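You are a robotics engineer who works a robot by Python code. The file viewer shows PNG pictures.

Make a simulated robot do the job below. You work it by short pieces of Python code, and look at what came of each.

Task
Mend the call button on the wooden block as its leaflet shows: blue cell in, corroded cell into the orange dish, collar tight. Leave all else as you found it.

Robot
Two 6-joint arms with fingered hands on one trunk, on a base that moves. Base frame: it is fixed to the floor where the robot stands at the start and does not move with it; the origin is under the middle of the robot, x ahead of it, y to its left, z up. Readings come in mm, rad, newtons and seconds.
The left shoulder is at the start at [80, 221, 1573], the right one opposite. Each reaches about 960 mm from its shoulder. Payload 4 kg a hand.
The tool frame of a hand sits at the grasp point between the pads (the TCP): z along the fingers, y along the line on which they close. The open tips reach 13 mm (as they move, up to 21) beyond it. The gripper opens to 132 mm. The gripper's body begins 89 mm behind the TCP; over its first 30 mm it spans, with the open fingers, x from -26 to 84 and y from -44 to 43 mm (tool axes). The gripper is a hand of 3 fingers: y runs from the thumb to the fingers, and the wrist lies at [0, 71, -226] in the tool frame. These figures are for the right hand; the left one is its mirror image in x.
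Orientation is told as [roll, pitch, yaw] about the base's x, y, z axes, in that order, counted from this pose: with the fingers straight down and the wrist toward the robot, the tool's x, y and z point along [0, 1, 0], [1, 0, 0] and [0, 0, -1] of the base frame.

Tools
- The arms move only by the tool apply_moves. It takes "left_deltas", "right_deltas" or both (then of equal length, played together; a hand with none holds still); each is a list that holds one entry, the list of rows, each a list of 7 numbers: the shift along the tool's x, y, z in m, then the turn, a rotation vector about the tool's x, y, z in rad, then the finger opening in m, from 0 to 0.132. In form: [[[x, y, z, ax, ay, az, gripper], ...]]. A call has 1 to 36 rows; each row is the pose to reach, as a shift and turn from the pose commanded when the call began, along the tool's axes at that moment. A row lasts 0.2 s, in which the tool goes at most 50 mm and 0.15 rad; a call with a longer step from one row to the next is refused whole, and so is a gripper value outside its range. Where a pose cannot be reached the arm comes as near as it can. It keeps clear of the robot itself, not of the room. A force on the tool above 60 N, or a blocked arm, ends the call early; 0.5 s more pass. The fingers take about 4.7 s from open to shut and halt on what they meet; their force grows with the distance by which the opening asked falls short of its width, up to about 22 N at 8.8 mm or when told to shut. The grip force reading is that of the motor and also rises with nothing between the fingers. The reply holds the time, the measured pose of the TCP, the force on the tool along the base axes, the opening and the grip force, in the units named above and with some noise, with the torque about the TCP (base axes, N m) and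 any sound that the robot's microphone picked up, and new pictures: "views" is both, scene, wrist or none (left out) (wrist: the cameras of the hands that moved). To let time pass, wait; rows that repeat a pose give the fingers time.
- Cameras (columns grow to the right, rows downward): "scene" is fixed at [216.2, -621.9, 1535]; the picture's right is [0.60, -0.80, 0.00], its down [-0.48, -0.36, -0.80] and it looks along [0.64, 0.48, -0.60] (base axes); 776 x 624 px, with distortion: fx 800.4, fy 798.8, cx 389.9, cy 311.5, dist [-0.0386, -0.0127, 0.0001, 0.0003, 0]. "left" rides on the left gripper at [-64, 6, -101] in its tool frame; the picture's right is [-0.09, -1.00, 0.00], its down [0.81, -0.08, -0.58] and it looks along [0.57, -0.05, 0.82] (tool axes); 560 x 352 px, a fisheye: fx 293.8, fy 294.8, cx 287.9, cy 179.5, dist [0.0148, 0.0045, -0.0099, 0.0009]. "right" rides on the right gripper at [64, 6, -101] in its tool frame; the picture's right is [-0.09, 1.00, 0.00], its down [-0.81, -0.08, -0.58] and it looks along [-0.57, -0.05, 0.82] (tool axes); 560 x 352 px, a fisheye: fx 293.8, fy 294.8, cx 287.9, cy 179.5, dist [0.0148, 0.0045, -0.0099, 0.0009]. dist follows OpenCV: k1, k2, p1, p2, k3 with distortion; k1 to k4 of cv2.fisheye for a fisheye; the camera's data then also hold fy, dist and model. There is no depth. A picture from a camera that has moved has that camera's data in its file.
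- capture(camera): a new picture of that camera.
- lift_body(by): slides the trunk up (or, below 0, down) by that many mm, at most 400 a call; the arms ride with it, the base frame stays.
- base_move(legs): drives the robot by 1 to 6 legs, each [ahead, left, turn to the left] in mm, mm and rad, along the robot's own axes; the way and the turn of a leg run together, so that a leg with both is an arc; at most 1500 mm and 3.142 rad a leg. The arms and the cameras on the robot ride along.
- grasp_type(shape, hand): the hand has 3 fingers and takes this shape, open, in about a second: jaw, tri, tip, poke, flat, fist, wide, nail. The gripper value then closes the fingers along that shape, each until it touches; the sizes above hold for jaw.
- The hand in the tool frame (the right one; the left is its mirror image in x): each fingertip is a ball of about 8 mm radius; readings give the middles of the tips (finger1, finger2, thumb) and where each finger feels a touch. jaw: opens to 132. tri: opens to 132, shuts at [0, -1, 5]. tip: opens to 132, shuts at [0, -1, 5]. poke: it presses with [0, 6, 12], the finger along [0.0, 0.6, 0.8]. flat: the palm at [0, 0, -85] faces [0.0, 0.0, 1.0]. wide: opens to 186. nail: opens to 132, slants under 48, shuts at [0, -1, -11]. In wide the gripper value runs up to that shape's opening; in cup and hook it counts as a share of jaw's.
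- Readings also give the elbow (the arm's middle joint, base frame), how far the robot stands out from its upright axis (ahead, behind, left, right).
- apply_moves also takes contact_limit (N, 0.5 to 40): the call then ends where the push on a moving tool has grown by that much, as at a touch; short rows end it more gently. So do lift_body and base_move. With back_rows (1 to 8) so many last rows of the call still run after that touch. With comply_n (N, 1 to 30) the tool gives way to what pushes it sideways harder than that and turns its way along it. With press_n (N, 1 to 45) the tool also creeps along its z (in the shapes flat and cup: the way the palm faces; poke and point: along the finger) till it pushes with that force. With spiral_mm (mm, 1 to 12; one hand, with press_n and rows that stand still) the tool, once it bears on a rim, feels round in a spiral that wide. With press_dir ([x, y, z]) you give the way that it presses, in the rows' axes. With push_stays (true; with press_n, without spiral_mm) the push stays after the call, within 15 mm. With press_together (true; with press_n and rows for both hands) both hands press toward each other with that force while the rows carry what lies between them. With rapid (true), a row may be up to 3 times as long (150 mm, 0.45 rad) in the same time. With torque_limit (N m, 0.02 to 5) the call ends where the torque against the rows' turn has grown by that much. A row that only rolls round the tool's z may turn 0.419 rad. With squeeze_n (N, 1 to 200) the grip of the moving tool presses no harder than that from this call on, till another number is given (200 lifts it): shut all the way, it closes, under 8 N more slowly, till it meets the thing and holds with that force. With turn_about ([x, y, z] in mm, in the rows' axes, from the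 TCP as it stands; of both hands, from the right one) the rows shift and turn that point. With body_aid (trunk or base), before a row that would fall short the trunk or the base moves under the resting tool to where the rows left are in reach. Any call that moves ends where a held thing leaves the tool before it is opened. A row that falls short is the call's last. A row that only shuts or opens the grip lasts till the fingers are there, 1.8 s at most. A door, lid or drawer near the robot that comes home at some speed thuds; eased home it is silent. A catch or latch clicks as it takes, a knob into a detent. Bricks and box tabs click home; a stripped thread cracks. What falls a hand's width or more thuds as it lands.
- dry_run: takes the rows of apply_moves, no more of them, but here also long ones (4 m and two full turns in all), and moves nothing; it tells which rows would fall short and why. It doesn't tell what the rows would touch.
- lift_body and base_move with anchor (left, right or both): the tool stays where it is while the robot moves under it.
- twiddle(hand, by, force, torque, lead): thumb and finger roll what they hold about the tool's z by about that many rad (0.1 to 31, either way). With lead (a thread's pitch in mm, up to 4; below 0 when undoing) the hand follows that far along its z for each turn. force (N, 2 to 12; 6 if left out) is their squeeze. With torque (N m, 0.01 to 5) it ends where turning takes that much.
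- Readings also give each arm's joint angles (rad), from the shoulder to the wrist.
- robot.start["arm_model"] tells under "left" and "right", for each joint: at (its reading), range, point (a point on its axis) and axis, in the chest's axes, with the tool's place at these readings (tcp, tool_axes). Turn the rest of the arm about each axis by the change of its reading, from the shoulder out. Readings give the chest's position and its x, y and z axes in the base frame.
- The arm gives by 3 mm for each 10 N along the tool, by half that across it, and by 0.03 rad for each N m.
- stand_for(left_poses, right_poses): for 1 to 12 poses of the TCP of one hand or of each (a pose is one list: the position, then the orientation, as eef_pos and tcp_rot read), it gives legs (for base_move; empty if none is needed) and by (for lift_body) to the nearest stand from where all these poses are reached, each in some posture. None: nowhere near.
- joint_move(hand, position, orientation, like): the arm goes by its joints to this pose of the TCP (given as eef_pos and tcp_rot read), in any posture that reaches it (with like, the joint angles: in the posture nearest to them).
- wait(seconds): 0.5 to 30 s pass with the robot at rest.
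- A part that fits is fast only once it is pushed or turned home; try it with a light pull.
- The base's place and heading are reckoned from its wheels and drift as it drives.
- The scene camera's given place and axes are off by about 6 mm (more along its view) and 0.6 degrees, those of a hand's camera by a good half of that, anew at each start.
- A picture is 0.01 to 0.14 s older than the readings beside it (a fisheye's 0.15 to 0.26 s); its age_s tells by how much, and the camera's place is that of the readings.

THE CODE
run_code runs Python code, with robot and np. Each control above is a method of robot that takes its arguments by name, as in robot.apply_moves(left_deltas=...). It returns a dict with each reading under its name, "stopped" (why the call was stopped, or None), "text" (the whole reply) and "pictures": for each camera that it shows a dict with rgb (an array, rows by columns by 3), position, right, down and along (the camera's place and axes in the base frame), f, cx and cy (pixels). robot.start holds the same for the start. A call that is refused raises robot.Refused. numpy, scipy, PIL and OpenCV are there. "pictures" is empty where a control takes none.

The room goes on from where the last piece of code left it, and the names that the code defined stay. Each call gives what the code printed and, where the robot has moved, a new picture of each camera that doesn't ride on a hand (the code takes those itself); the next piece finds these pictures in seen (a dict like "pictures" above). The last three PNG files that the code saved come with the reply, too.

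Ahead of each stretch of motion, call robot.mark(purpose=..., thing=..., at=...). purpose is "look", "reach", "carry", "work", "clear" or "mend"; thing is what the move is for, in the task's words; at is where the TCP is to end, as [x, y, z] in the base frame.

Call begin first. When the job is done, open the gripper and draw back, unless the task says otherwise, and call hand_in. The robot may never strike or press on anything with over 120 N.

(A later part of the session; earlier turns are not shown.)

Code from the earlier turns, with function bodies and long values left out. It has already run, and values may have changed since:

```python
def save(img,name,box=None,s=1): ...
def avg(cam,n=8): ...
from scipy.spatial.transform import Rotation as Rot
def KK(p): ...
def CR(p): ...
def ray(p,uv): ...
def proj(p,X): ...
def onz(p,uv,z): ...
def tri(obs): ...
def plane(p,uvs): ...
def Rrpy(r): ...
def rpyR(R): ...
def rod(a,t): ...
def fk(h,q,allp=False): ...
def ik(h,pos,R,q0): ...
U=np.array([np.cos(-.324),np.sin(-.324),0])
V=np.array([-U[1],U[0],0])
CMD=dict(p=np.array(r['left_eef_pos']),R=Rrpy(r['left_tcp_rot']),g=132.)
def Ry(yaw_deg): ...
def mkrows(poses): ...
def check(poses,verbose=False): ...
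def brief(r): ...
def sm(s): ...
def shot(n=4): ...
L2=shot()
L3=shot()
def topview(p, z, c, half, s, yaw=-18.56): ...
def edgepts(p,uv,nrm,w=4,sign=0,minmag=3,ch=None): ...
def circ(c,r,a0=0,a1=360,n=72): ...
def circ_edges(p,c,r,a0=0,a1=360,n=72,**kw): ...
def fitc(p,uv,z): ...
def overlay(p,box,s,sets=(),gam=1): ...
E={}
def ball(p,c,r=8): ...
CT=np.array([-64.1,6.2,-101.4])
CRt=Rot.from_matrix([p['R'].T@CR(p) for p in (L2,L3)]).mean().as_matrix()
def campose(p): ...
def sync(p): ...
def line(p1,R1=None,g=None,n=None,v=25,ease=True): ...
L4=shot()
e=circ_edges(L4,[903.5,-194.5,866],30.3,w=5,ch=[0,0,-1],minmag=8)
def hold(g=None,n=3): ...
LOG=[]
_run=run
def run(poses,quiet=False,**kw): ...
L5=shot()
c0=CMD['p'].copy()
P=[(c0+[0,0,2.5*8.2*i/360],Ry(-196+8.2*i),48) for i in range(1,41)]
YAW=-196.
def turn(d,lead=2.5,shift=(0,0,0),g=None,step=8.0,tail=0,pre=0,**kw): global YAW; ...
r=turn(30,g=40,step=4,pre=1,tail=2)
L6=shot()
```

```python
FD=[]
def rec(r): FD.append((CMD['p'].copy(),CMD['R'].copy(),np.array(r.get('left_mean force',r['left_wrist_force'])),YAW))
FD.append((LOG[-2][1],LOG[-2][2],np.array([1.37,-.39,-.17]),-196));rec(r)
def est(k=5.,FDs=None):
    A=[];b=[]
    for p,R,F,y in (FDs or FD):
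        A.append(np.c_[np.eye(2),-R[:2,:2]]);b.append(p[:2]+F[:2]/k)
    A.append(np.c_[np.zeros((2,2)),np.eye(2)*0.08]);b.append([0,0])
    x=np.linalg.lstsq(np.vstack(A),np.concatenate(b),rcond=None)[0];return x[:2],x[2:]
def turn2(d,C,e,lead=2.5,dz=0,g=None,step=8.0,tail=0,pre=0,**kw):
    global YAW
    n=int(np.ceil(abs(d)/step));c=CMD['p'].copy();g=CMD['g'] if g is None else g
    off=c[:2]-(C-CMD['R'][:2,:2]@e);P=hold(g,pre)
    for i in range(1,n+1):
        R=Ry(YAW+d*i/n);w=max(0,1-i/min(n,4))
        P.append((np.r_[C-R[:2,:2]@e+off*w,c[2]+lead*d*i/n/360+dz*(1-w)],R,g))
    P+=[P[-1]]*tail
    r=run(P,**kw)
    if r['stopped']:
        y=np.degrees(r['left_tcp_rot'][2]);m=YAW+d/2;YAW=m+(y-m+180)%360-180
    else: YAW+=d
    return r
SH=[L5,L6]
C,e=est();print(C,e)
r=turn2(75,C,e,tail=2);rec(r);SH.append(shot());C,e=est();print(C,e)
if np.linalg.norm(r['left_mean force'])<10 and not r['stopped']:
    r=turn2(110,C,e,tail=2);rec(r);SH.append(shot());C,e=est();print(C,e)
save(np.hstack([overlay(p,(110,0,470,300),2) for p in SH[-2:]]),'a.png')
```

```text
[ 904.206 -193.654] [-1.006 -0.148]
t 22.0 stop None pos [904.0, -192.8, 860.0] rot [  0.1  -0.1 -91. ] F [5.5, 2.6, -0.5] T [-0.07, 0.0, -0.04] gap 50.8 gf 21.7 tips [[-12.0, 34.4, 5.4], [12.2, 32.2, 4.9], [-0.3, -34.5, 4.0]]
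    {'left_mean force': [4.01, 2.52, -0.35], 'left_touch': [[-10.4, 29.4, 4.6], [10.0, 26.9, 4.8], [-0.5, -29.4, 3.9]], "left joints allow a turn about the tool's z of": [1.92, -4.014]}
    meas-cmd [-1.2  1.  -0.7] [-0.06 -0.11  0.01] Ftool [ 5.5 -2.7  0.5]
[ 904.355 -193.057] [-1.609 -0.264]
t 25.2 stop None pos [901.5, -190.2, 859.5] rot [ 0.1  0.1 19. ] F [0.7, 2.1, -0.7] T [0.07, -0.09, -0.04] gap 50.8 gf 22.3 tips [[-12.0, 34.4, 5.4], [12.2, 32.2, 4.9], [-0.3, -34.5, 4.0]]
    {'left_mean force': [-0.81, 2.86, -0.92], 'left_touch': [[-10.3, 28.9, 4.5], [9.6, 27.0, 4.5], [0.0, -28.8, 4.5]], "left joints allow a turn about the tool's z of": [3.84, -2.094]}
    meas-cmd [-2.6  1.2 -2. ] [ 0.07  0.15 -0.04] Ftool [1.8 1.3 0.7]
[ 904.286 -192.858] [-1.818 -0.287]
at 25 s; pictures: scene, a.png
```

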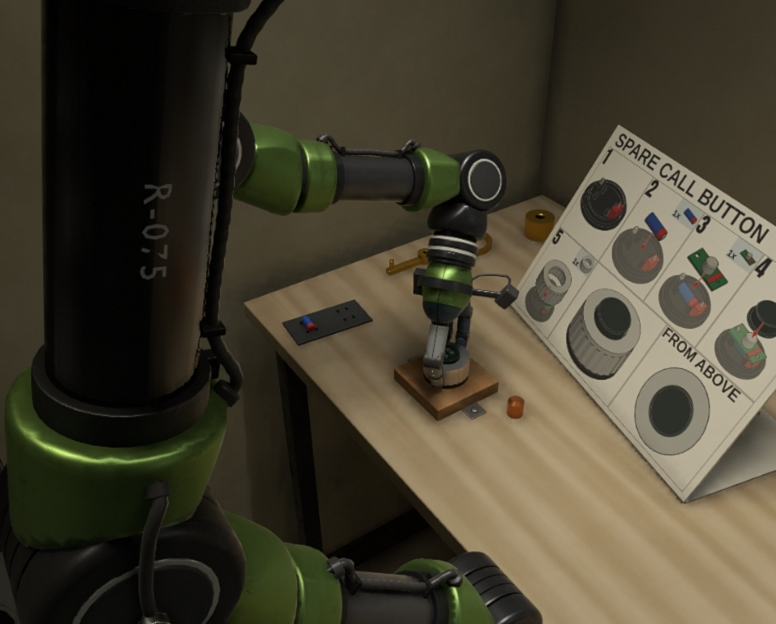

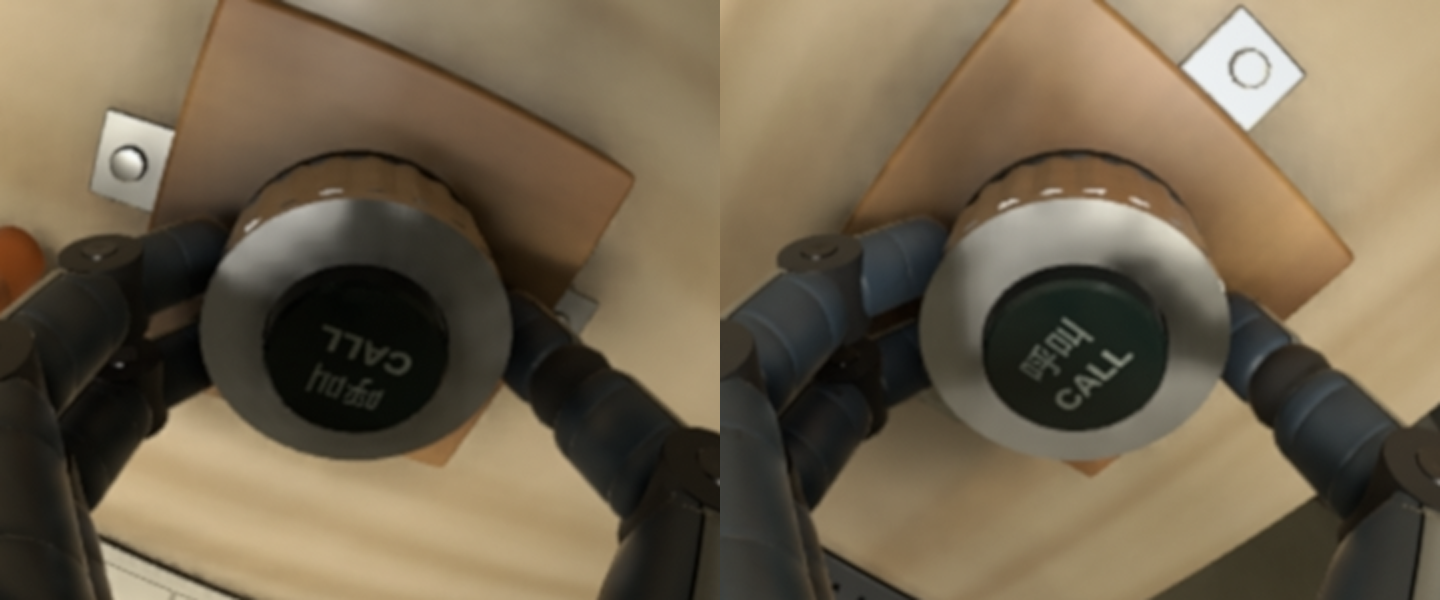

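```python
C,e=est(3.5);print(C,e)
r=turn2(113,C,e,lead=4.5,tail=3);rec(r);SH.append(shot())
for k in [2,3,4,5]:
    C,e=est(k);print(k,C,e,[(k*(C-R[:2,:2]@e-p[:2])-F[:2]).round(1) for p,R,F,y in FD])
print(CMD['p'])
save(SH[-1]['rgb'],'a.png',None,2)
```

```text
[ 904.412 -192.737] [-2.015 -0.175]
t 28.9 stop None pos [901.8, -195.0, 860.3] rot [  0.3  -0.1 131.7] F [-0.3, -3.3, -4.5] T [0.1, 0.09, 0.0] gap 50.8 gf 22.1 tips [[-12.0, 34.4, 5.4], [12.2, 32.2, 4.9], [-0.3, -34.5, 4.0]]
    {'left_mean force': [-0.42, -2.28, -4.26], 'left_touch': [[-10.0, 28.8, 5.3], [9.8, 27.0, 4.6], [-0.2, -29.3, 3.7]], "left joints allow a turn about the tool's z of": [5.934, -0.175]}
    meas-cmd [-1.  -1.  -2.6] [-0.15  0.25 -0.28] Ftool [ 2.4 -2.3  4.5]
2 [ 904.62  -192.573] [-2.632  0.226] [array([-0.1, -0.9]), array([-0.1, -0.3]), array([0.1, 0.3]), array([-0.3, -0.3]), array([0.5, 1.2])]
3 [ 904.416 -192.783] [-2.205 -0.011] [array([-0.5, -0.8]), array([ 0.2, -0.4]), array([0.2, 0.4]), array([-0.3, -0.6]), array([0.3, 1.4])]
4 [ 904.313 -192.888] [-1.992 -0.129] [array([-0.8, -0.7]), array([ 0.6, -0.6]), array([0.4, 0.6]), array([-0.4, -0.9]), array([0.2, 1.6])]
5 [ 904.252 -192.951] [-1.864 -0.2  ] [array([-1.1, -0.5]), array([ 1. , -0.7]), array([0.5, 0.7]), array([-0.4, -1.2]), array([0.1, 1.8])]
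[ 902.798 -193.956  862.906]
at 29 s; pictures: scene, a.png
```

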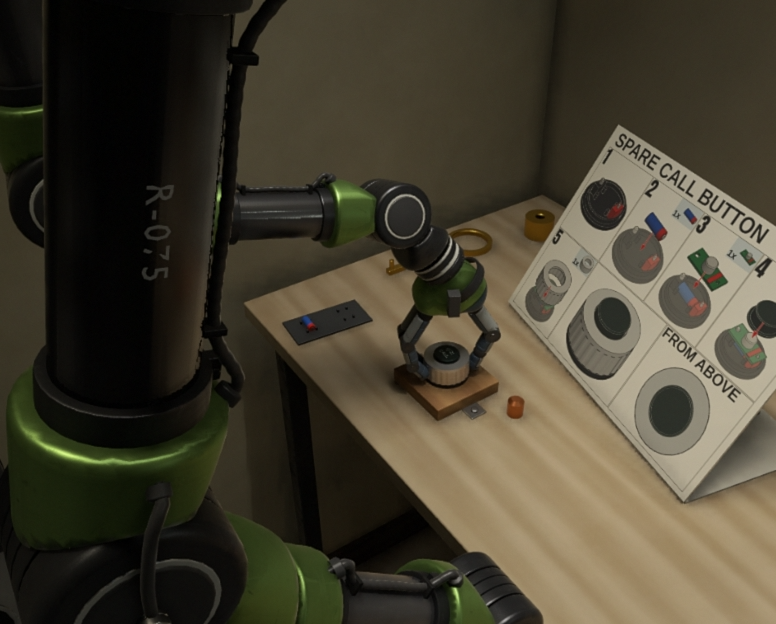

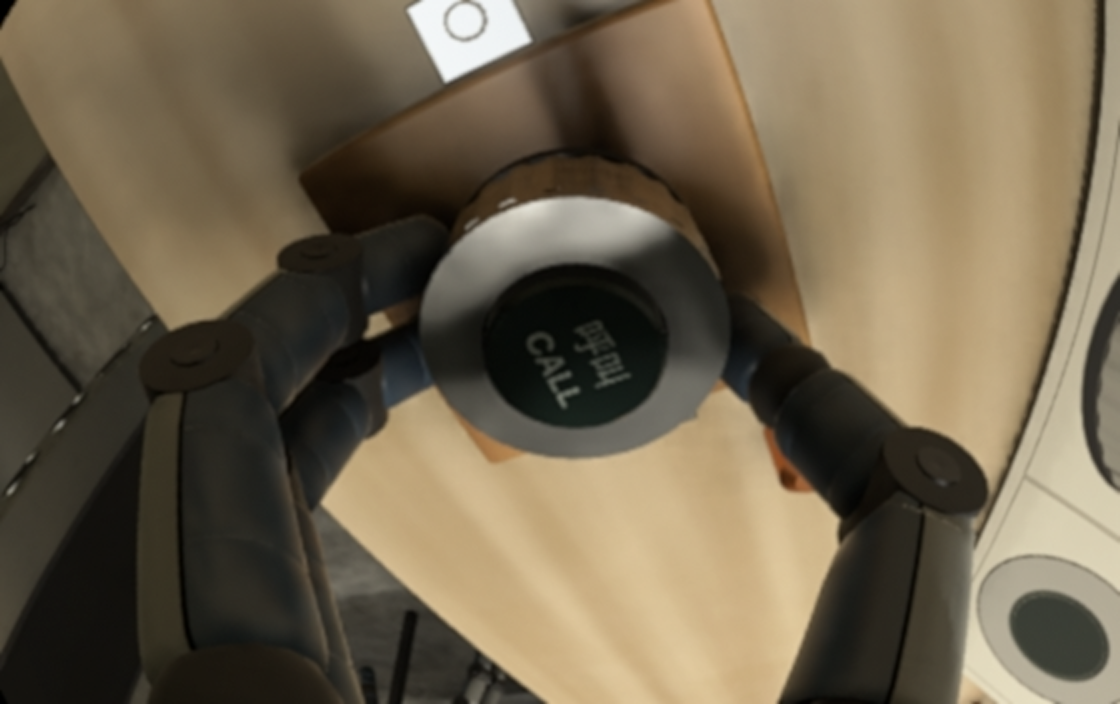

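```python
def mkrows(poses,cmd=None):
    cmd=cmd or CMD;rows=[];prev=np.zeros(3)
    for p,R,g in poses:
        rv=Rot.from_matrix(cmd['R'].T@R).as_rotvec();a=np.linalg.norm(rv)
        if a>1e-6:
            alt=rv*(a-2*np.pi)/a
            if np.linalg.norm(alt-prev)<np.linalg.norm(rv-prev): rv=alt
        prev=rv
        rows.append([*[round(float(x),6) for x in cmd['R'].T@(np.array(p)-cmd['p'])/1000],*[round(float(x),6) for x in rv],float(g)/1000])
    return rows
C=np.array([904.5,-192.7]);c=np.r_[C,861.3]
P=[(c,Ry(YAW),40),(c,Ry(YAW),74)]+[(c,Ry(YAW-328*i/18),74) for i in range(1,19)]
r=run(P);YAW-=328
SH.append(shot())
if not r['stopped']:
    r=run(hold(40,4));FD1=FD;FD=[];rec(r)
save(overlay(SH[-1],(130,30,450,280),3),'a.png')
```

```text
t 34.3 stop None pos [903.5, -193.3, 860.7] rot [  0.1   0.1 163.8] F [-0.9, -0.3, -1.1] T [0.0, 0.02, -0.02] gap 72.9 gf 0.0 tips [[-12.1, 45.2, 4.9], [11.1, 44.5, 5.1], [-0.2, -45.7, 3.6]]
    {"left joints allow a turn about the tool's z of": [0.175, -5.934]}
    meas-cmd [-1.  -0.6 -0.6] [-0.07 -0.04 -0.25] Ftool [0.5 0.8 1.1]
t 35.9 stop None pos [903.6, -194.0, 860.4] rot [  0.2  -0.2 163.9] F [3.1, 1.0, 0.0] T [0.07, 0.09, 0.03] gap 52.1 gf 22.4 tips [[-11.7, 33.6, 5.4], [12.2, 34.6, 5.5], [0.1, -34.7, 3.4]]
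    {'left_mean force': [1.13, -0.06, 0.25], 'left_touch': [[-9.2, 28.9, 4.6], [10.2, 29.1, 4.9], [0.6, -28.0, 3.2]], "left joints allow a turn about the tool's z of": [0.175, -5.934]}
    meas-cmd [-0.9 -1.3 -0.9] [-0.12  0.21 -0.08] Ftool [-1.8 -2.7  0. ]
at 36 s; pictures: scene, a.png
```

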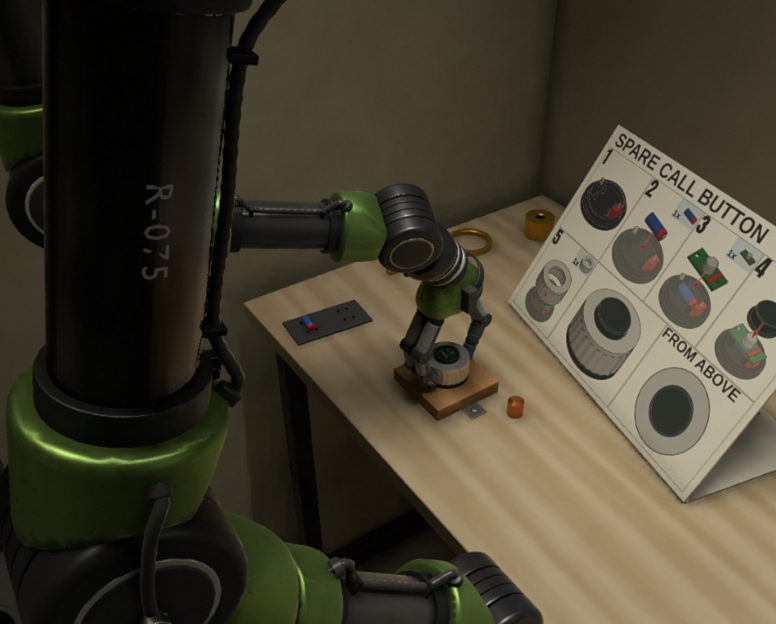

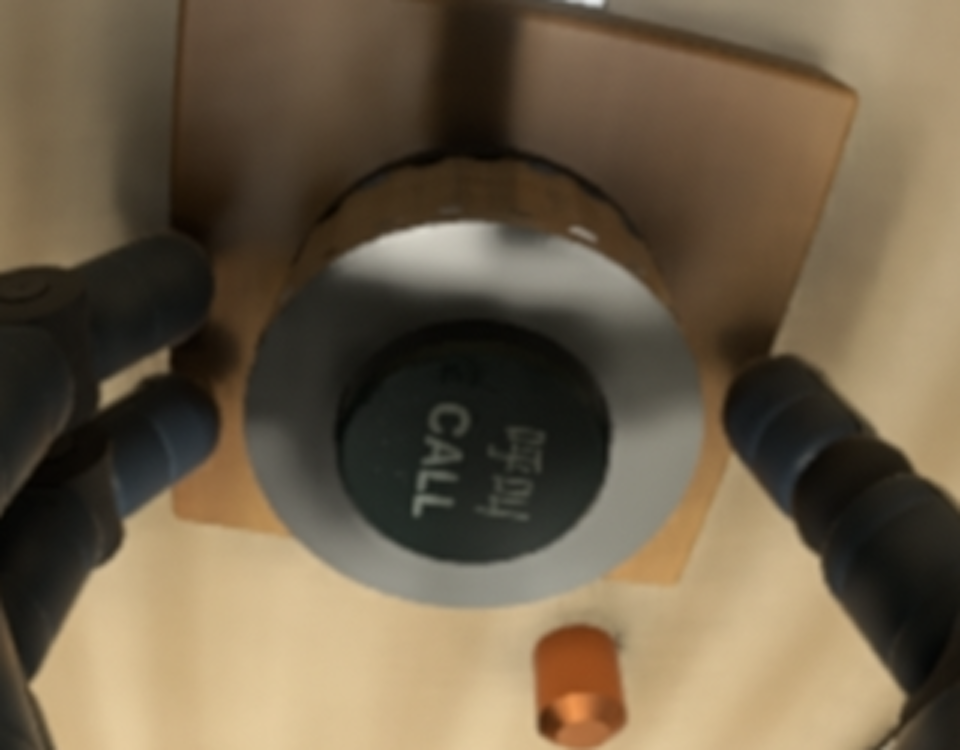

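```python
e=np.array([0,-0.3]);C=np.array([904.7,-192.7])
first=True
for d in [96,150,82]:
    r=turn2(d,C,e,lead=1.6,dz=1.3 if first else 0,tail=2);first=False;rec(r);SH.append(shot());print(YAW,CMD['p'])
    if r['stopped'] or r['left_mean force'][2]>-1.8 or np.linalg.norm(r['left_mean force'])>10: break
print(est(2.5))
save(overlay(SH[-1],(130,30,450,280),3),'a.png')
```

```text
t 38.8 stop None pos [902.7, -192.6, 861.4] rot [  -0.1   -0.1 -100.2] F [2.0, 2.4, -1.4] T [-0.04, 0.02, -0.06] gap 51.9 gf 22.0 tips [[-12.2, 33.3, 4.8], [12.2, 34.6, 5.5], [0.1, -34.7, 3.4]]
    {'left_mean force': [0.87, 2.85, -1.4], 'left_touch': [[-9.8, 27.7, 5.6], [10.1, 29.0, 5.5], [1.1, -29.2, 3.0]], "left joints allow a turn about the tool's z of": [1.745, -4.189]}
    meas-cmd [-1.9  0.4 -1.6] [-0.09  0.13 -0.21] Ftool [ 1.6 -2.7  1.4]
-100.0 [ 904.648 -192.995  863.027]
(array([ 904.585, -192.27 ]), array([-0.333,  0.477]))
at 39 s; pictures: scene, a.png
```

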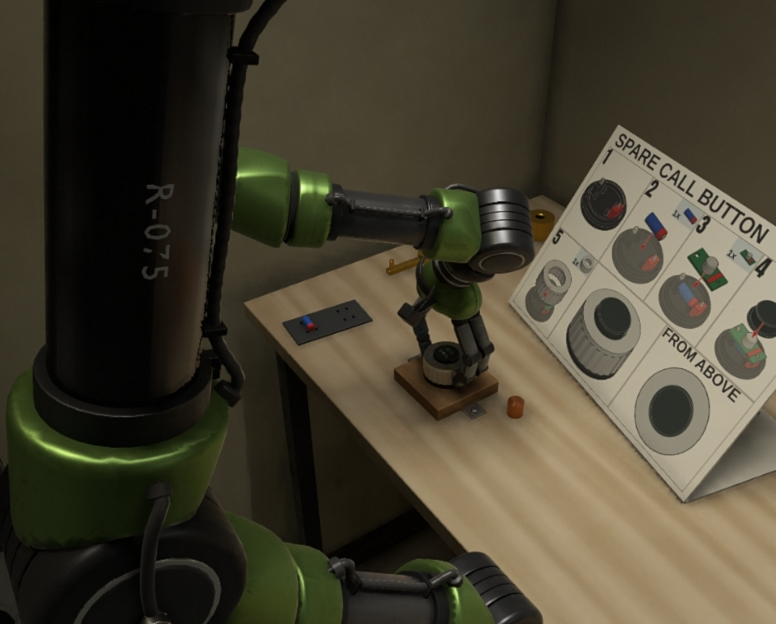

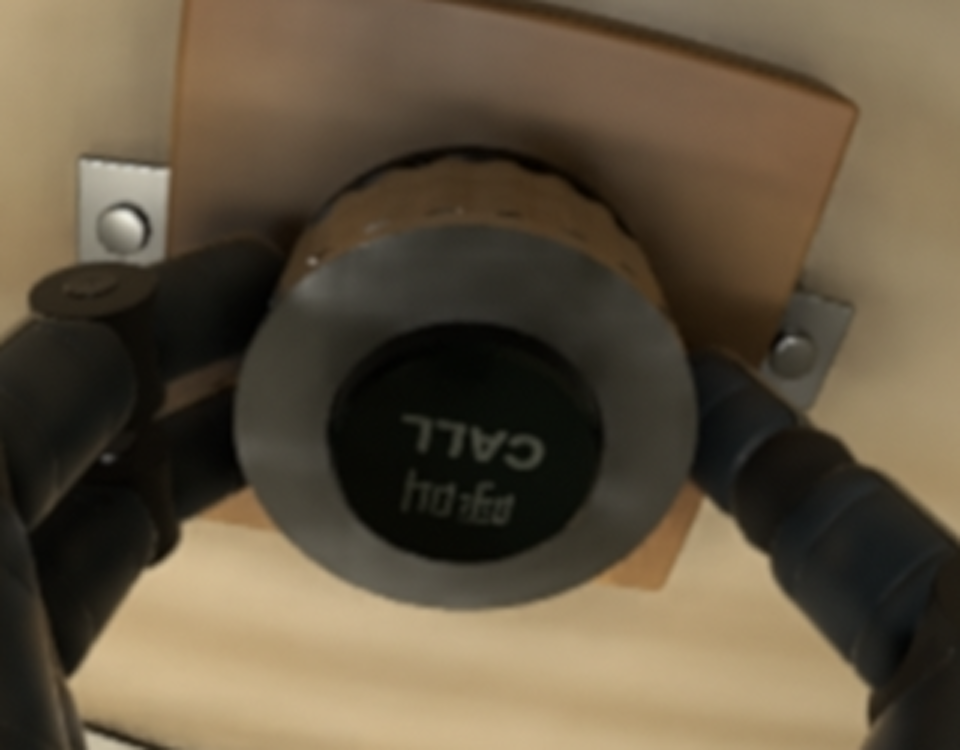

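```python
C,e=est(2.5);e*=0.7
first=True
for d in [150,82]:
    r=turn2(d,C,e,lead=1.8,dz=0.9 if first else 0,tail=2);first=False;rec(r);SH.append(shot());print(YAW,CMD['p'])
    if r['stopped'] or r['left_mean force'][2]>-1.8 or np.linalg.norm(r['left_mean force'])>10: break
print(est(2.5))
save(overlay(SH[-1],(130,30,450,280),3),'a.png')
```

```text
t 43.1 stop None pos [902.3, -194.5, 863.4] rot [-0.1  0.1 49.8] F [-1.5, -2.4, -5.2] T [0.1, -0.05, -0.04] gap 51.3 gf 22.3 tips [[-12.2, 33.3, 4.8], [12.2, 34.6, 5.5], [0.1, -34.7, 3.4]]
    {'left_mean force': [-0.77, -3.15, -5.99], 'left_touch': [[-10.0, 29.0, 5.3], [10.0, 28.6, 4.4], [1.4, -28.9, 3.0]], "left joints allow a turn about the tool's z of": [4.363, -1.571]}
    meas-cmd [-1.9 -2.1 -1.3] [-0.16 -0.01 -0.21] Ftool [-0.4 -2.8  5.2]
50.0 [ 904.192 -192.376  864.677]
t 45.9 stop None pos [902.1, -193.7, 863.7] rot [  0.3   0.  131.9] F [0.5, -3.2, -4.2] T [0.03, 0.03, -0.12] gap 51.3 gf 22.3 tips [[-12.2, 33.3, 4.8], [12.2, 34.6, 5.5], [0.1, -34.7, 3.4]]
    {'left_mean force': [0.46, -3.15, -4.18], 'left_touch': [[-10.2, 28.4, 4.1], [10.0, 29.3, 5.6], [0.4, -29.2, 3.0]], "left joints allow a turn about the tool's z of": [5.934, -0.175]}
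    meas-cmd [-2.5 -1.  -1.4] [-0.19  0.21 -0.11] Ftool [ 1.8 -2.7  4.2]
132.0 [ 904.636 -192.674  865.087]
(array([ 904.428, -192.822]), array([-0.125,  0.896]))
at 46 s; pictures: scene, a.png
```

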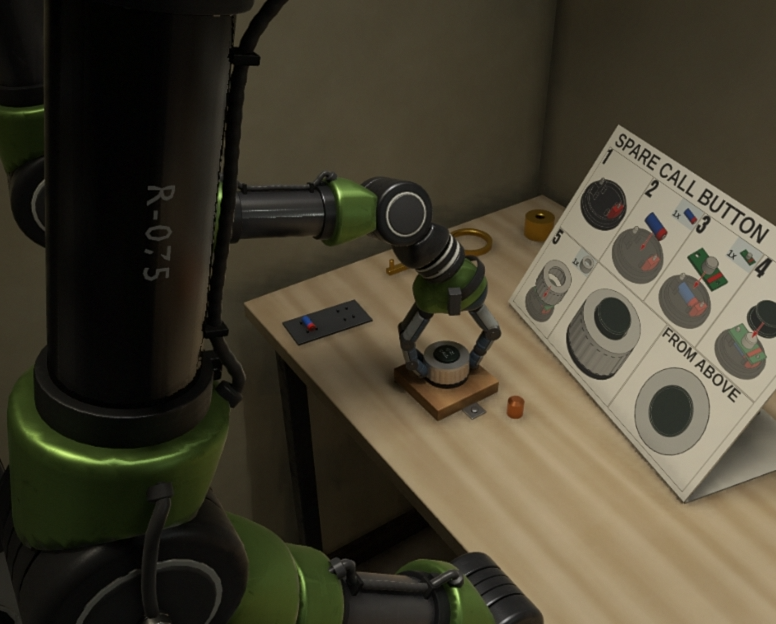

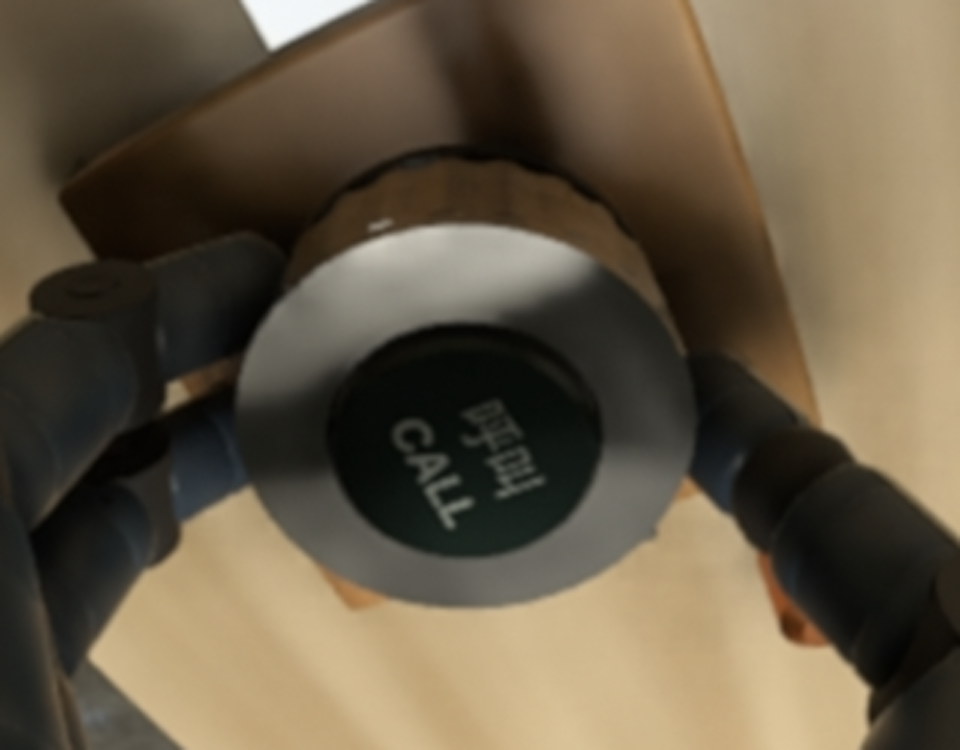

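```python
def swing(d,z,gopen=74):
    global YAW
    c=np.r_[904.5,-192.7,z];n=int(np.ceil(abs(d)/19))
    P=[(c,Ry(YAW),40),(c,Ry(YAW),gopen)]+[(c,Ry(YAW+d*i/n),gopen) for i in range(1,n+1)]
    P+=[P[-1]]+[(c,Ry(YAW+d),40)]*3
    r=run(P);YAW+=d;return r
FD2=FD;FD=[]
r=swing(-328,863.4);rec(r)
C=np.array([904.5,-192.7]);e=np.array([0,0.6])
first=True
if not r['stopped']:
  for d in [96,150,82]:
    r=turn2(d,C,e,lead=2.1,dz=2.0 if first else 0,tail=2);first=False;rec(r);SH.append(shot());print(YAW,CMD['p'])
    if r['stopped'] or r['left_mean force'][2]>-1.6 or np.linalg.norm(r['left_mean force'])>10: break
save(overlay(SH[-1],(130,30,450,280),3),'a.png')
```

```text
t 52.5 stop None pos [902.3, -193.3, 863.6] rot [  0.2  -0.1 163.7] F [2.8, -1.0, 0.0] T [-0.01, 0.06, -0.06] gap 51.3 gf 22.3 tips [[-12.2, 33.3, 4.8], [12.1, 33.0, 4.7], [0.1, -34.7, 3.4]]
    {'left_mean force': [1.17, -0.6, 0.28], 'left_touch': [[-9.3, 28.2, 4.5], [9.5, 28.2, 5.7], [0.7, -28.3, 3.4]], "left joints allow a turn about the tool's z of": [0.175, -5.934]}
    meas-cmd [-2.2 -0.6  0.2] [-0.2   0.12 -0.31] Ftool [ 0.2 -3.   0. ]
t 55.4 stop None pos [903.1, -192.4, 863.0] rot [  -0.2    0.  -100.3] F [1.7, 0.3, -7.0] T [-0.06, -0.02, -0.04] gap 51.5 gf 22.2 tips [[-12.2, 33.3, 4.8], [12.1, 33.0, 4.7], [0.1, -34.7, 3.4]]
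    {'left_mean force': [0.99, 0.46, -6.48], 'left_touch': [[-9.8, 29.1, 5.4], [10.0, 28.2, 4.3], [-0.4, -27.9, 1.8]], "left joints allow a turn about the tool's z of": [1.745, -4.189]}
    meas-cmd [-1.5 -0.3 -3. ] [ 0.03  0.17 -0.27] Ftool [ 1.6 -0.6  7. ]
-100.0 [ 904.604 -192.109  865.96 ]
t 60.1 stop None pos [901.9, -194.2, 866.3] rot [ 0.2  0.3 49.9] F [0.2, -0.4, 0.4] T [-0.01, -0.02, 0.0] gap 50.9 gf 21.6 tips [[-12.2, 33.3, 4.8], [12.1, 33.0, 4.7], [0.1, -34.7, 3.4]]
    {'left_mean force': [-0.91, -0.42, -2.61], 'left_touch': [[-9.1, 29.4, 4.9], [10.4, 29.1, 5.4], [0.1, -28.7, 2.2]], "left joints allow a turn about the tool's z of": [4.363, -1.571]}
    meas-cmd [-2.2 -1.  -0.5] [-0.11  0.32 -0.1 ] Ftool [-0.4 -0.2 -0.4]
50.0 [ 904.114 -193.16   866.835]
t 63.1 stop None pos [902.4, -194.2, 866.7] rot [  0.1  -0.1 131.9] F [0.2, 0.2, -0.3] T [0.0, -0.02, 0.0] gap 50.9 gf 21.4 tips [[-12.2, 33.3, 4.8], [12.1, 33.0, 4.7], [0.1, -34.7, 3.4]]
    {'left_mean force': [0.36, -0.13, -0.3], 'left_touch': [[-9.6, 28.9, 5.7], [9.8, 28.5, 5.5], [0.7, -28.4, 3.1]], "left joints allow a turn about the tool's z of": [5.934, -0.175]}
    meas-cmd [-2.5 -1.1 -0.6] [-0.03  0.12 -0.11] Ftool [-0.3  0.   0.3]
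132.0 [ 904.901 -193.146  867.313]
at 63 s; pictures: scene, a.png
```

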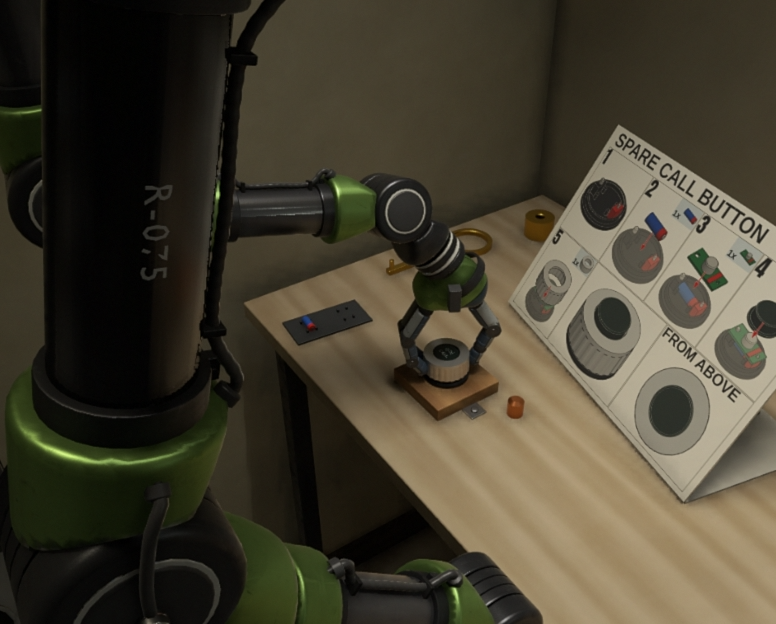

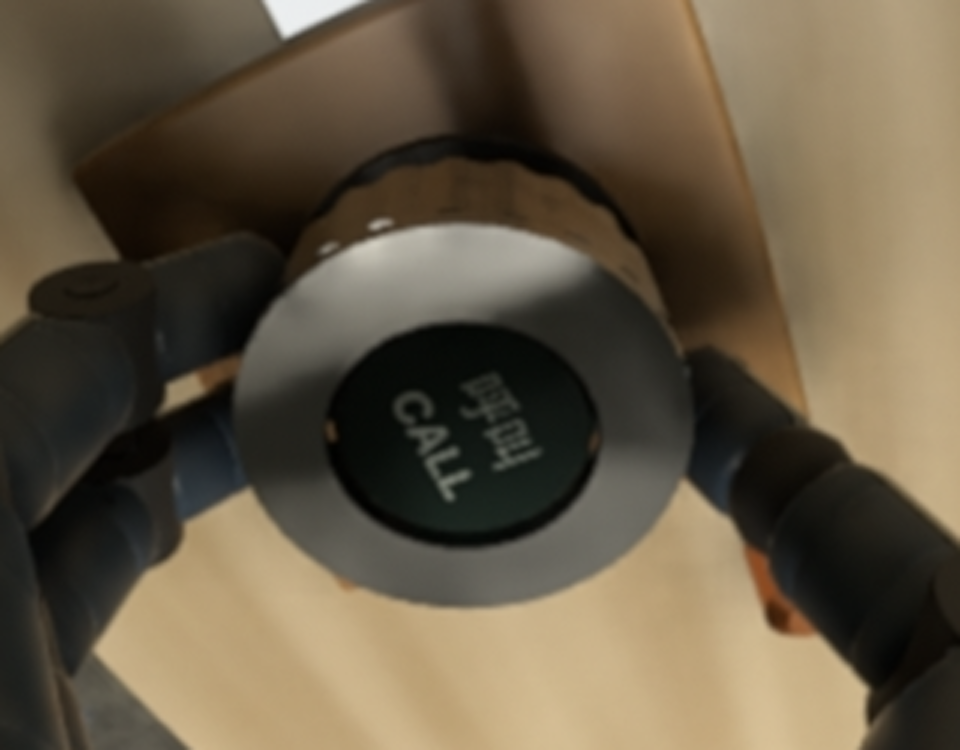

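```python
COLLAR_OFF=dict(p=CMD['p'].copy(),R=CMD['R'].copy(),img=SH[-1])
def uvz(u,v,z): return U*u+V*v+[0,0,z]
pc=uvz(1000,240,842)
robot.mark(purpose='carry',thing='collar, to the table',at=pc.round().tolist())
r=run(line(CMD['p']+[0,0,42],n=7),contact_limit=5)
LC=shot();SH.append(LC)
if not r['stopped']:
    P=line(np.r_[pc[:2],909],v=35);n=len(P)
    P=[(p-[0,0,50*sm((i+1-n*.5)/(n*.5))],R,g) for i,(p,R,g) in enumerate(P)]
    if check(P)<0.003: r=run(P)
LC2=shot()
S2=avg('scene',8)
save(np.hstack([LC['rgb'],LC2['rgb']]),'a.png',None,1.4);save(S2['rgb'],'b.png',(380,310,520,430),7)
```

```text
t 65.6 stop None pos [902.5, -193.0, 909.3] rot [  0.1  -0.1 131.9] F [-0.2, -0.2, -0.6] T [0.01, -0.02, 0.0] gap 50.9 gf 21.8 tips [[-12.2, 33.3, 4.8], [12.1, 33.0, 4.7], [0.1, -34.7, 3.4]]
    {'left_touch': [[-9.8, 28.6, 4.7], [10.0, 28.8, 5.4], [-0.1, -28.2, 2.9]], "left joints allow a turn about the tool's z of": [2.094, -0.175]}
    meas-cmd [-2.4  0.1 -0. ] [-0.03  0.12 -0.11] Ftool [ 0.3 -0.   0.6]
ik worst 0.0 margin 0.347 maxstep 0.132 qend [ 0.182  0.129  0.     1.19   0.592 -0.846  2.143]
t 67.5 stop None pos [1023.1, -89.8, 857.7] rot [  0.2  -0.1 131.9] F [0.6, -0.2, -0.1] T [-0.01, -0.03, 0.03] gap 50.9 gf 22.5 tips [[-12.2, 33.3, 4.8], [12.1, 33.0, 4.7], [0.1, -34.7, 3.4]]
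    {'left_touch': [[-8.1, 28.1, 5.7], [10.2, 29.5, 4.8], [0.5, -28.3, 3.0]], "left joints allow a turn about the tool's z of": [2.094, -0.524]}
    meas-cmd [-1.3  1.  -1.3] [-0.11  0.21 -0.11] Ftool [-0.3 -0.6  0.1]
at 68 s; pictures: scene, a.png, b.png
```

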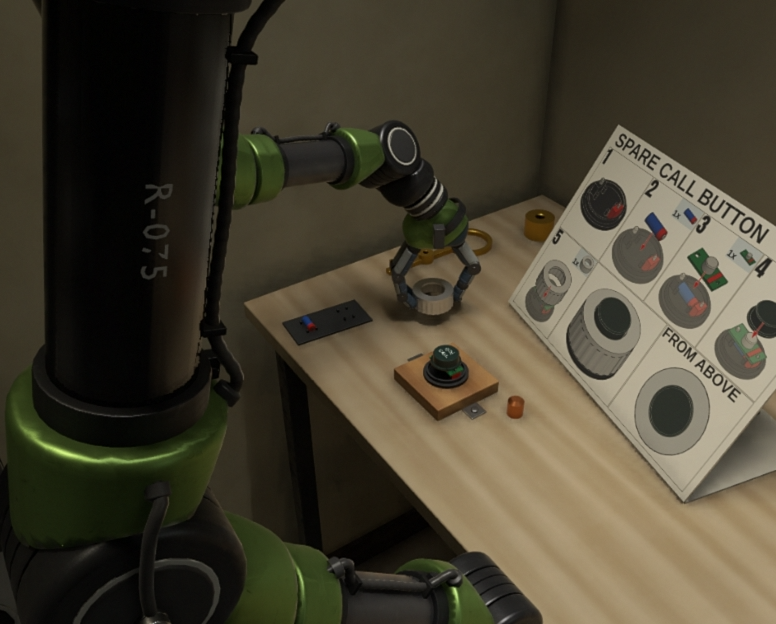

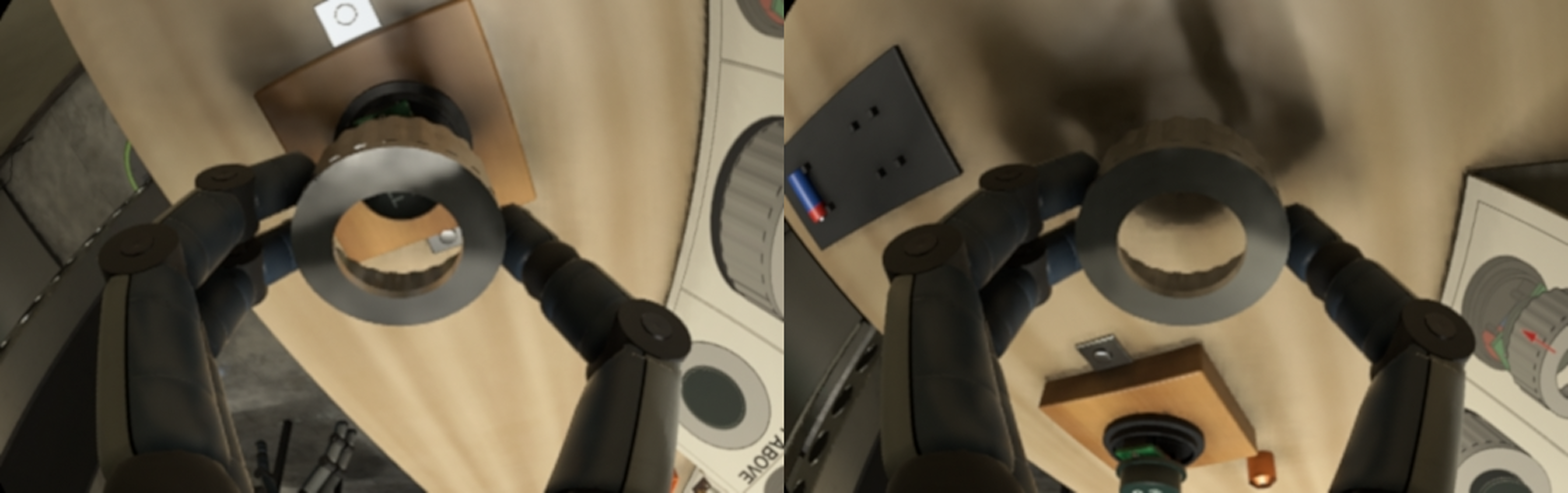

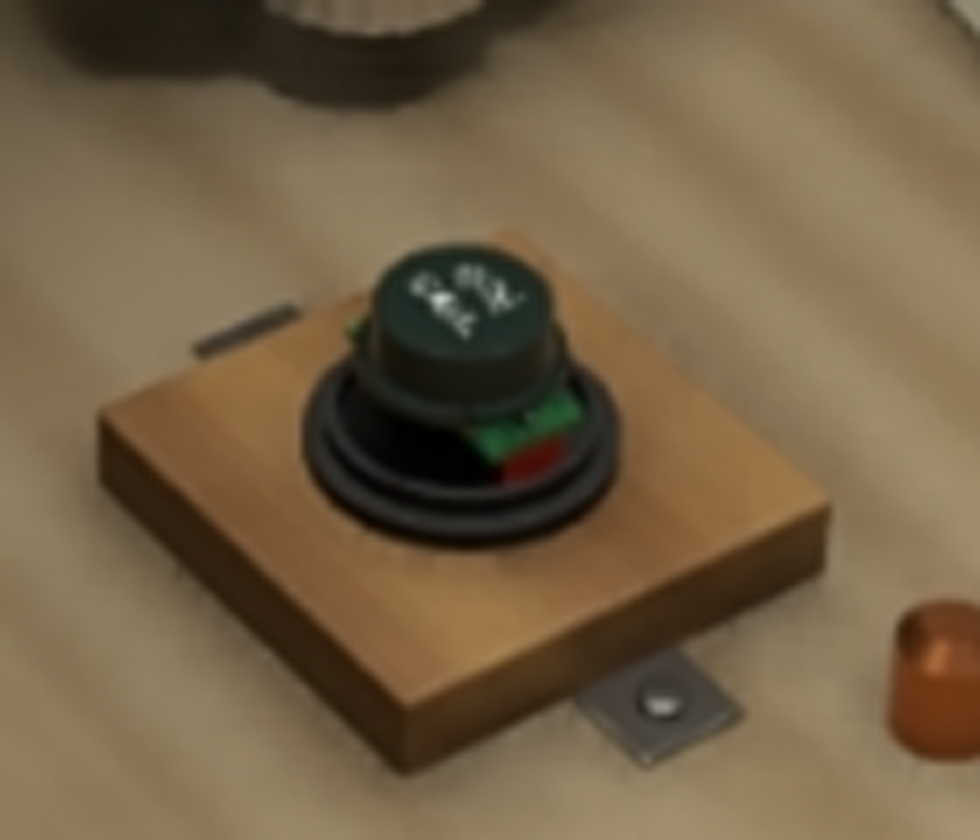

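```python
PRE=dict(p=CMD['p'].copy(),R=CMD['R'].copy())
P=[(np.r_[PRE['p'][:2],z],PRE['R'],40) for z in [854,850,847]+list(np.arange(846,833,-1.))]
r=run(P,contact_limit=2.5)
print(r['text'][:400])
```

```text
t 71.4 stop None pos [1023.1, -91.4, 833.9] rot [  0.1  -0.1 131.9] F [-0.5, -0.3, 1.5] T [0.07, 0.03, 0.04] gap 51.7 gf 22.3 tips [[-12.2, 33.3, 4.8], [12.1, 33.0, 4.7], [0.1, -34.7, 3.4]]
    {'left_touch': [[-8.9, 28.8, 6.7], [9.4, 28.3, 4.7], [0.4, -27.4, 2.1]], "left joints allow a turn about the tool's z of": [1.396, -0.524]}
    meas-cmd [-1.3 -0.6 -0.1] [-0.03  0.12 -0.11] Ftool [ 0.6  0.1 -1.5]
t: 71.4
left_eef_pos: [1023.1, -91.4, 833.9]
left_tcp_rot: [0.002, -0.001, 2.302]
left_wrist_force: [-0.5, -0.3, 1.5]
left_ft_torque: [0.07, 0.03, 0.04]
left_finger_gap: 51.7
left_finger_force: 22.3
left_shape: jaw
left_fingertips: [[-12.2, 33.3, 4.8], [12.1, 33.0, 4.7], [0.1, -34.7, 3.4]]
left_touch: [[-8.9, 28.8, 6.7], [9.4, 28.3, 4.7], [0.4, -27.4, 2.1]]
left_joint angles: [0.18, 0.164, 0.0, 1.
at 71 s; pictures: scene
```

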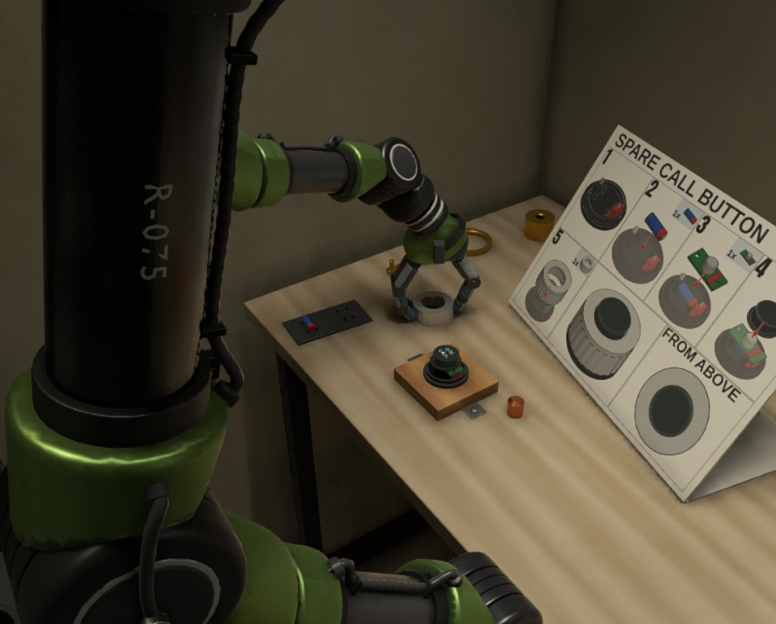

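```python
r=robot.wait(seconds=0.5);print(r.get('left_mean force'),r['left_wrist_force'])
Fz=r.get('left_mean force',r['left_wrist_force'])[2]
COLLAR_DN=dict(p=CMD['p'].copy(),R=CMD['R'].copy(),held=shot())
if Fz>0.4:
    robot.mark(purpose='clear',thing='collar',at=[1024,-91,880])
    r=run(hold(72,2));COLLAR_DN['open']=shot()
    robot.mark(purpose='reach',thing='button cap',at=[904,-193,868])
    p0=CMD['p'].copy();p1=np.array([904.5,-192.7,900]);n=12
    P=[]
    for i in range(1,n+1):
        s=i/n;a=sm((s-.3)/.7);b=sm(s/.6)
        P.append((np.r_[p0[:2]+(p1-p0)[:2]*a,p0[2]+(p1[2]-p0[2])*b],Ry(132),72 if s<.45 else 72-24*(s-.42)/.58))
    r=run(P);L7=shot()
    save(np.hstack([overlay(COLLAR_DN[k],(130,30,450,280),2) for k in ('held','open')]),'a.png')
    save(overlay(L7,(150,0,430,220),5,gam=.7),'b.png')
```

```text
[0.1, 0.22, 1.6] [-0.1, -0.1, 1.1]
t 73.7 stop None pos [1021.7, -90.8, 833.4] rot [  0.1  -0.2 132. ] F [0.1, 1.2, 3.3] T [0.14, 0.09, 0.02] gap 60.3 gf 0.0 tips [[-12.1, 40.2, 5.2], [11.5, 41.6, 5.0], [0.5, -34.9, 4.4]]
    {'left_mean force': [0.45, -0.2, 2.13], 'left_touch': [[-12.2, 42.0, 14.5], [10.5, 43.0, 13.3], None], "left joints allow a turn about the tool's z of": [1.396, -0.524]}
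    meas-cmd [-2.7  0.  -0.6] [0.09 0.16 0.01] Ftool [-0.9  0.8 -3.3]
t 76.9 stop None pos [902.5, -192.6, 900.0] rot [  0.1   0.1 132. ] F [-0.3, 0.4, 0.3] T [-0.01, -0.01, -0.04] gap 48.4 gf 0.1 tips [[-12.1, 32.7, 4.4], [13.2, 31.6, 5.0], [-0.1, -33.6, 4.1]]
    {"left joints allow a turn about the tool's z of": [2.094, -0.175]}
    meas-cmd [-2.   0.1  0. ] [-0.12  0.05  0.01] Ftool [-0.   0.5 -0.3]
at 77 s; pictures: scene, a.png, b.png
```

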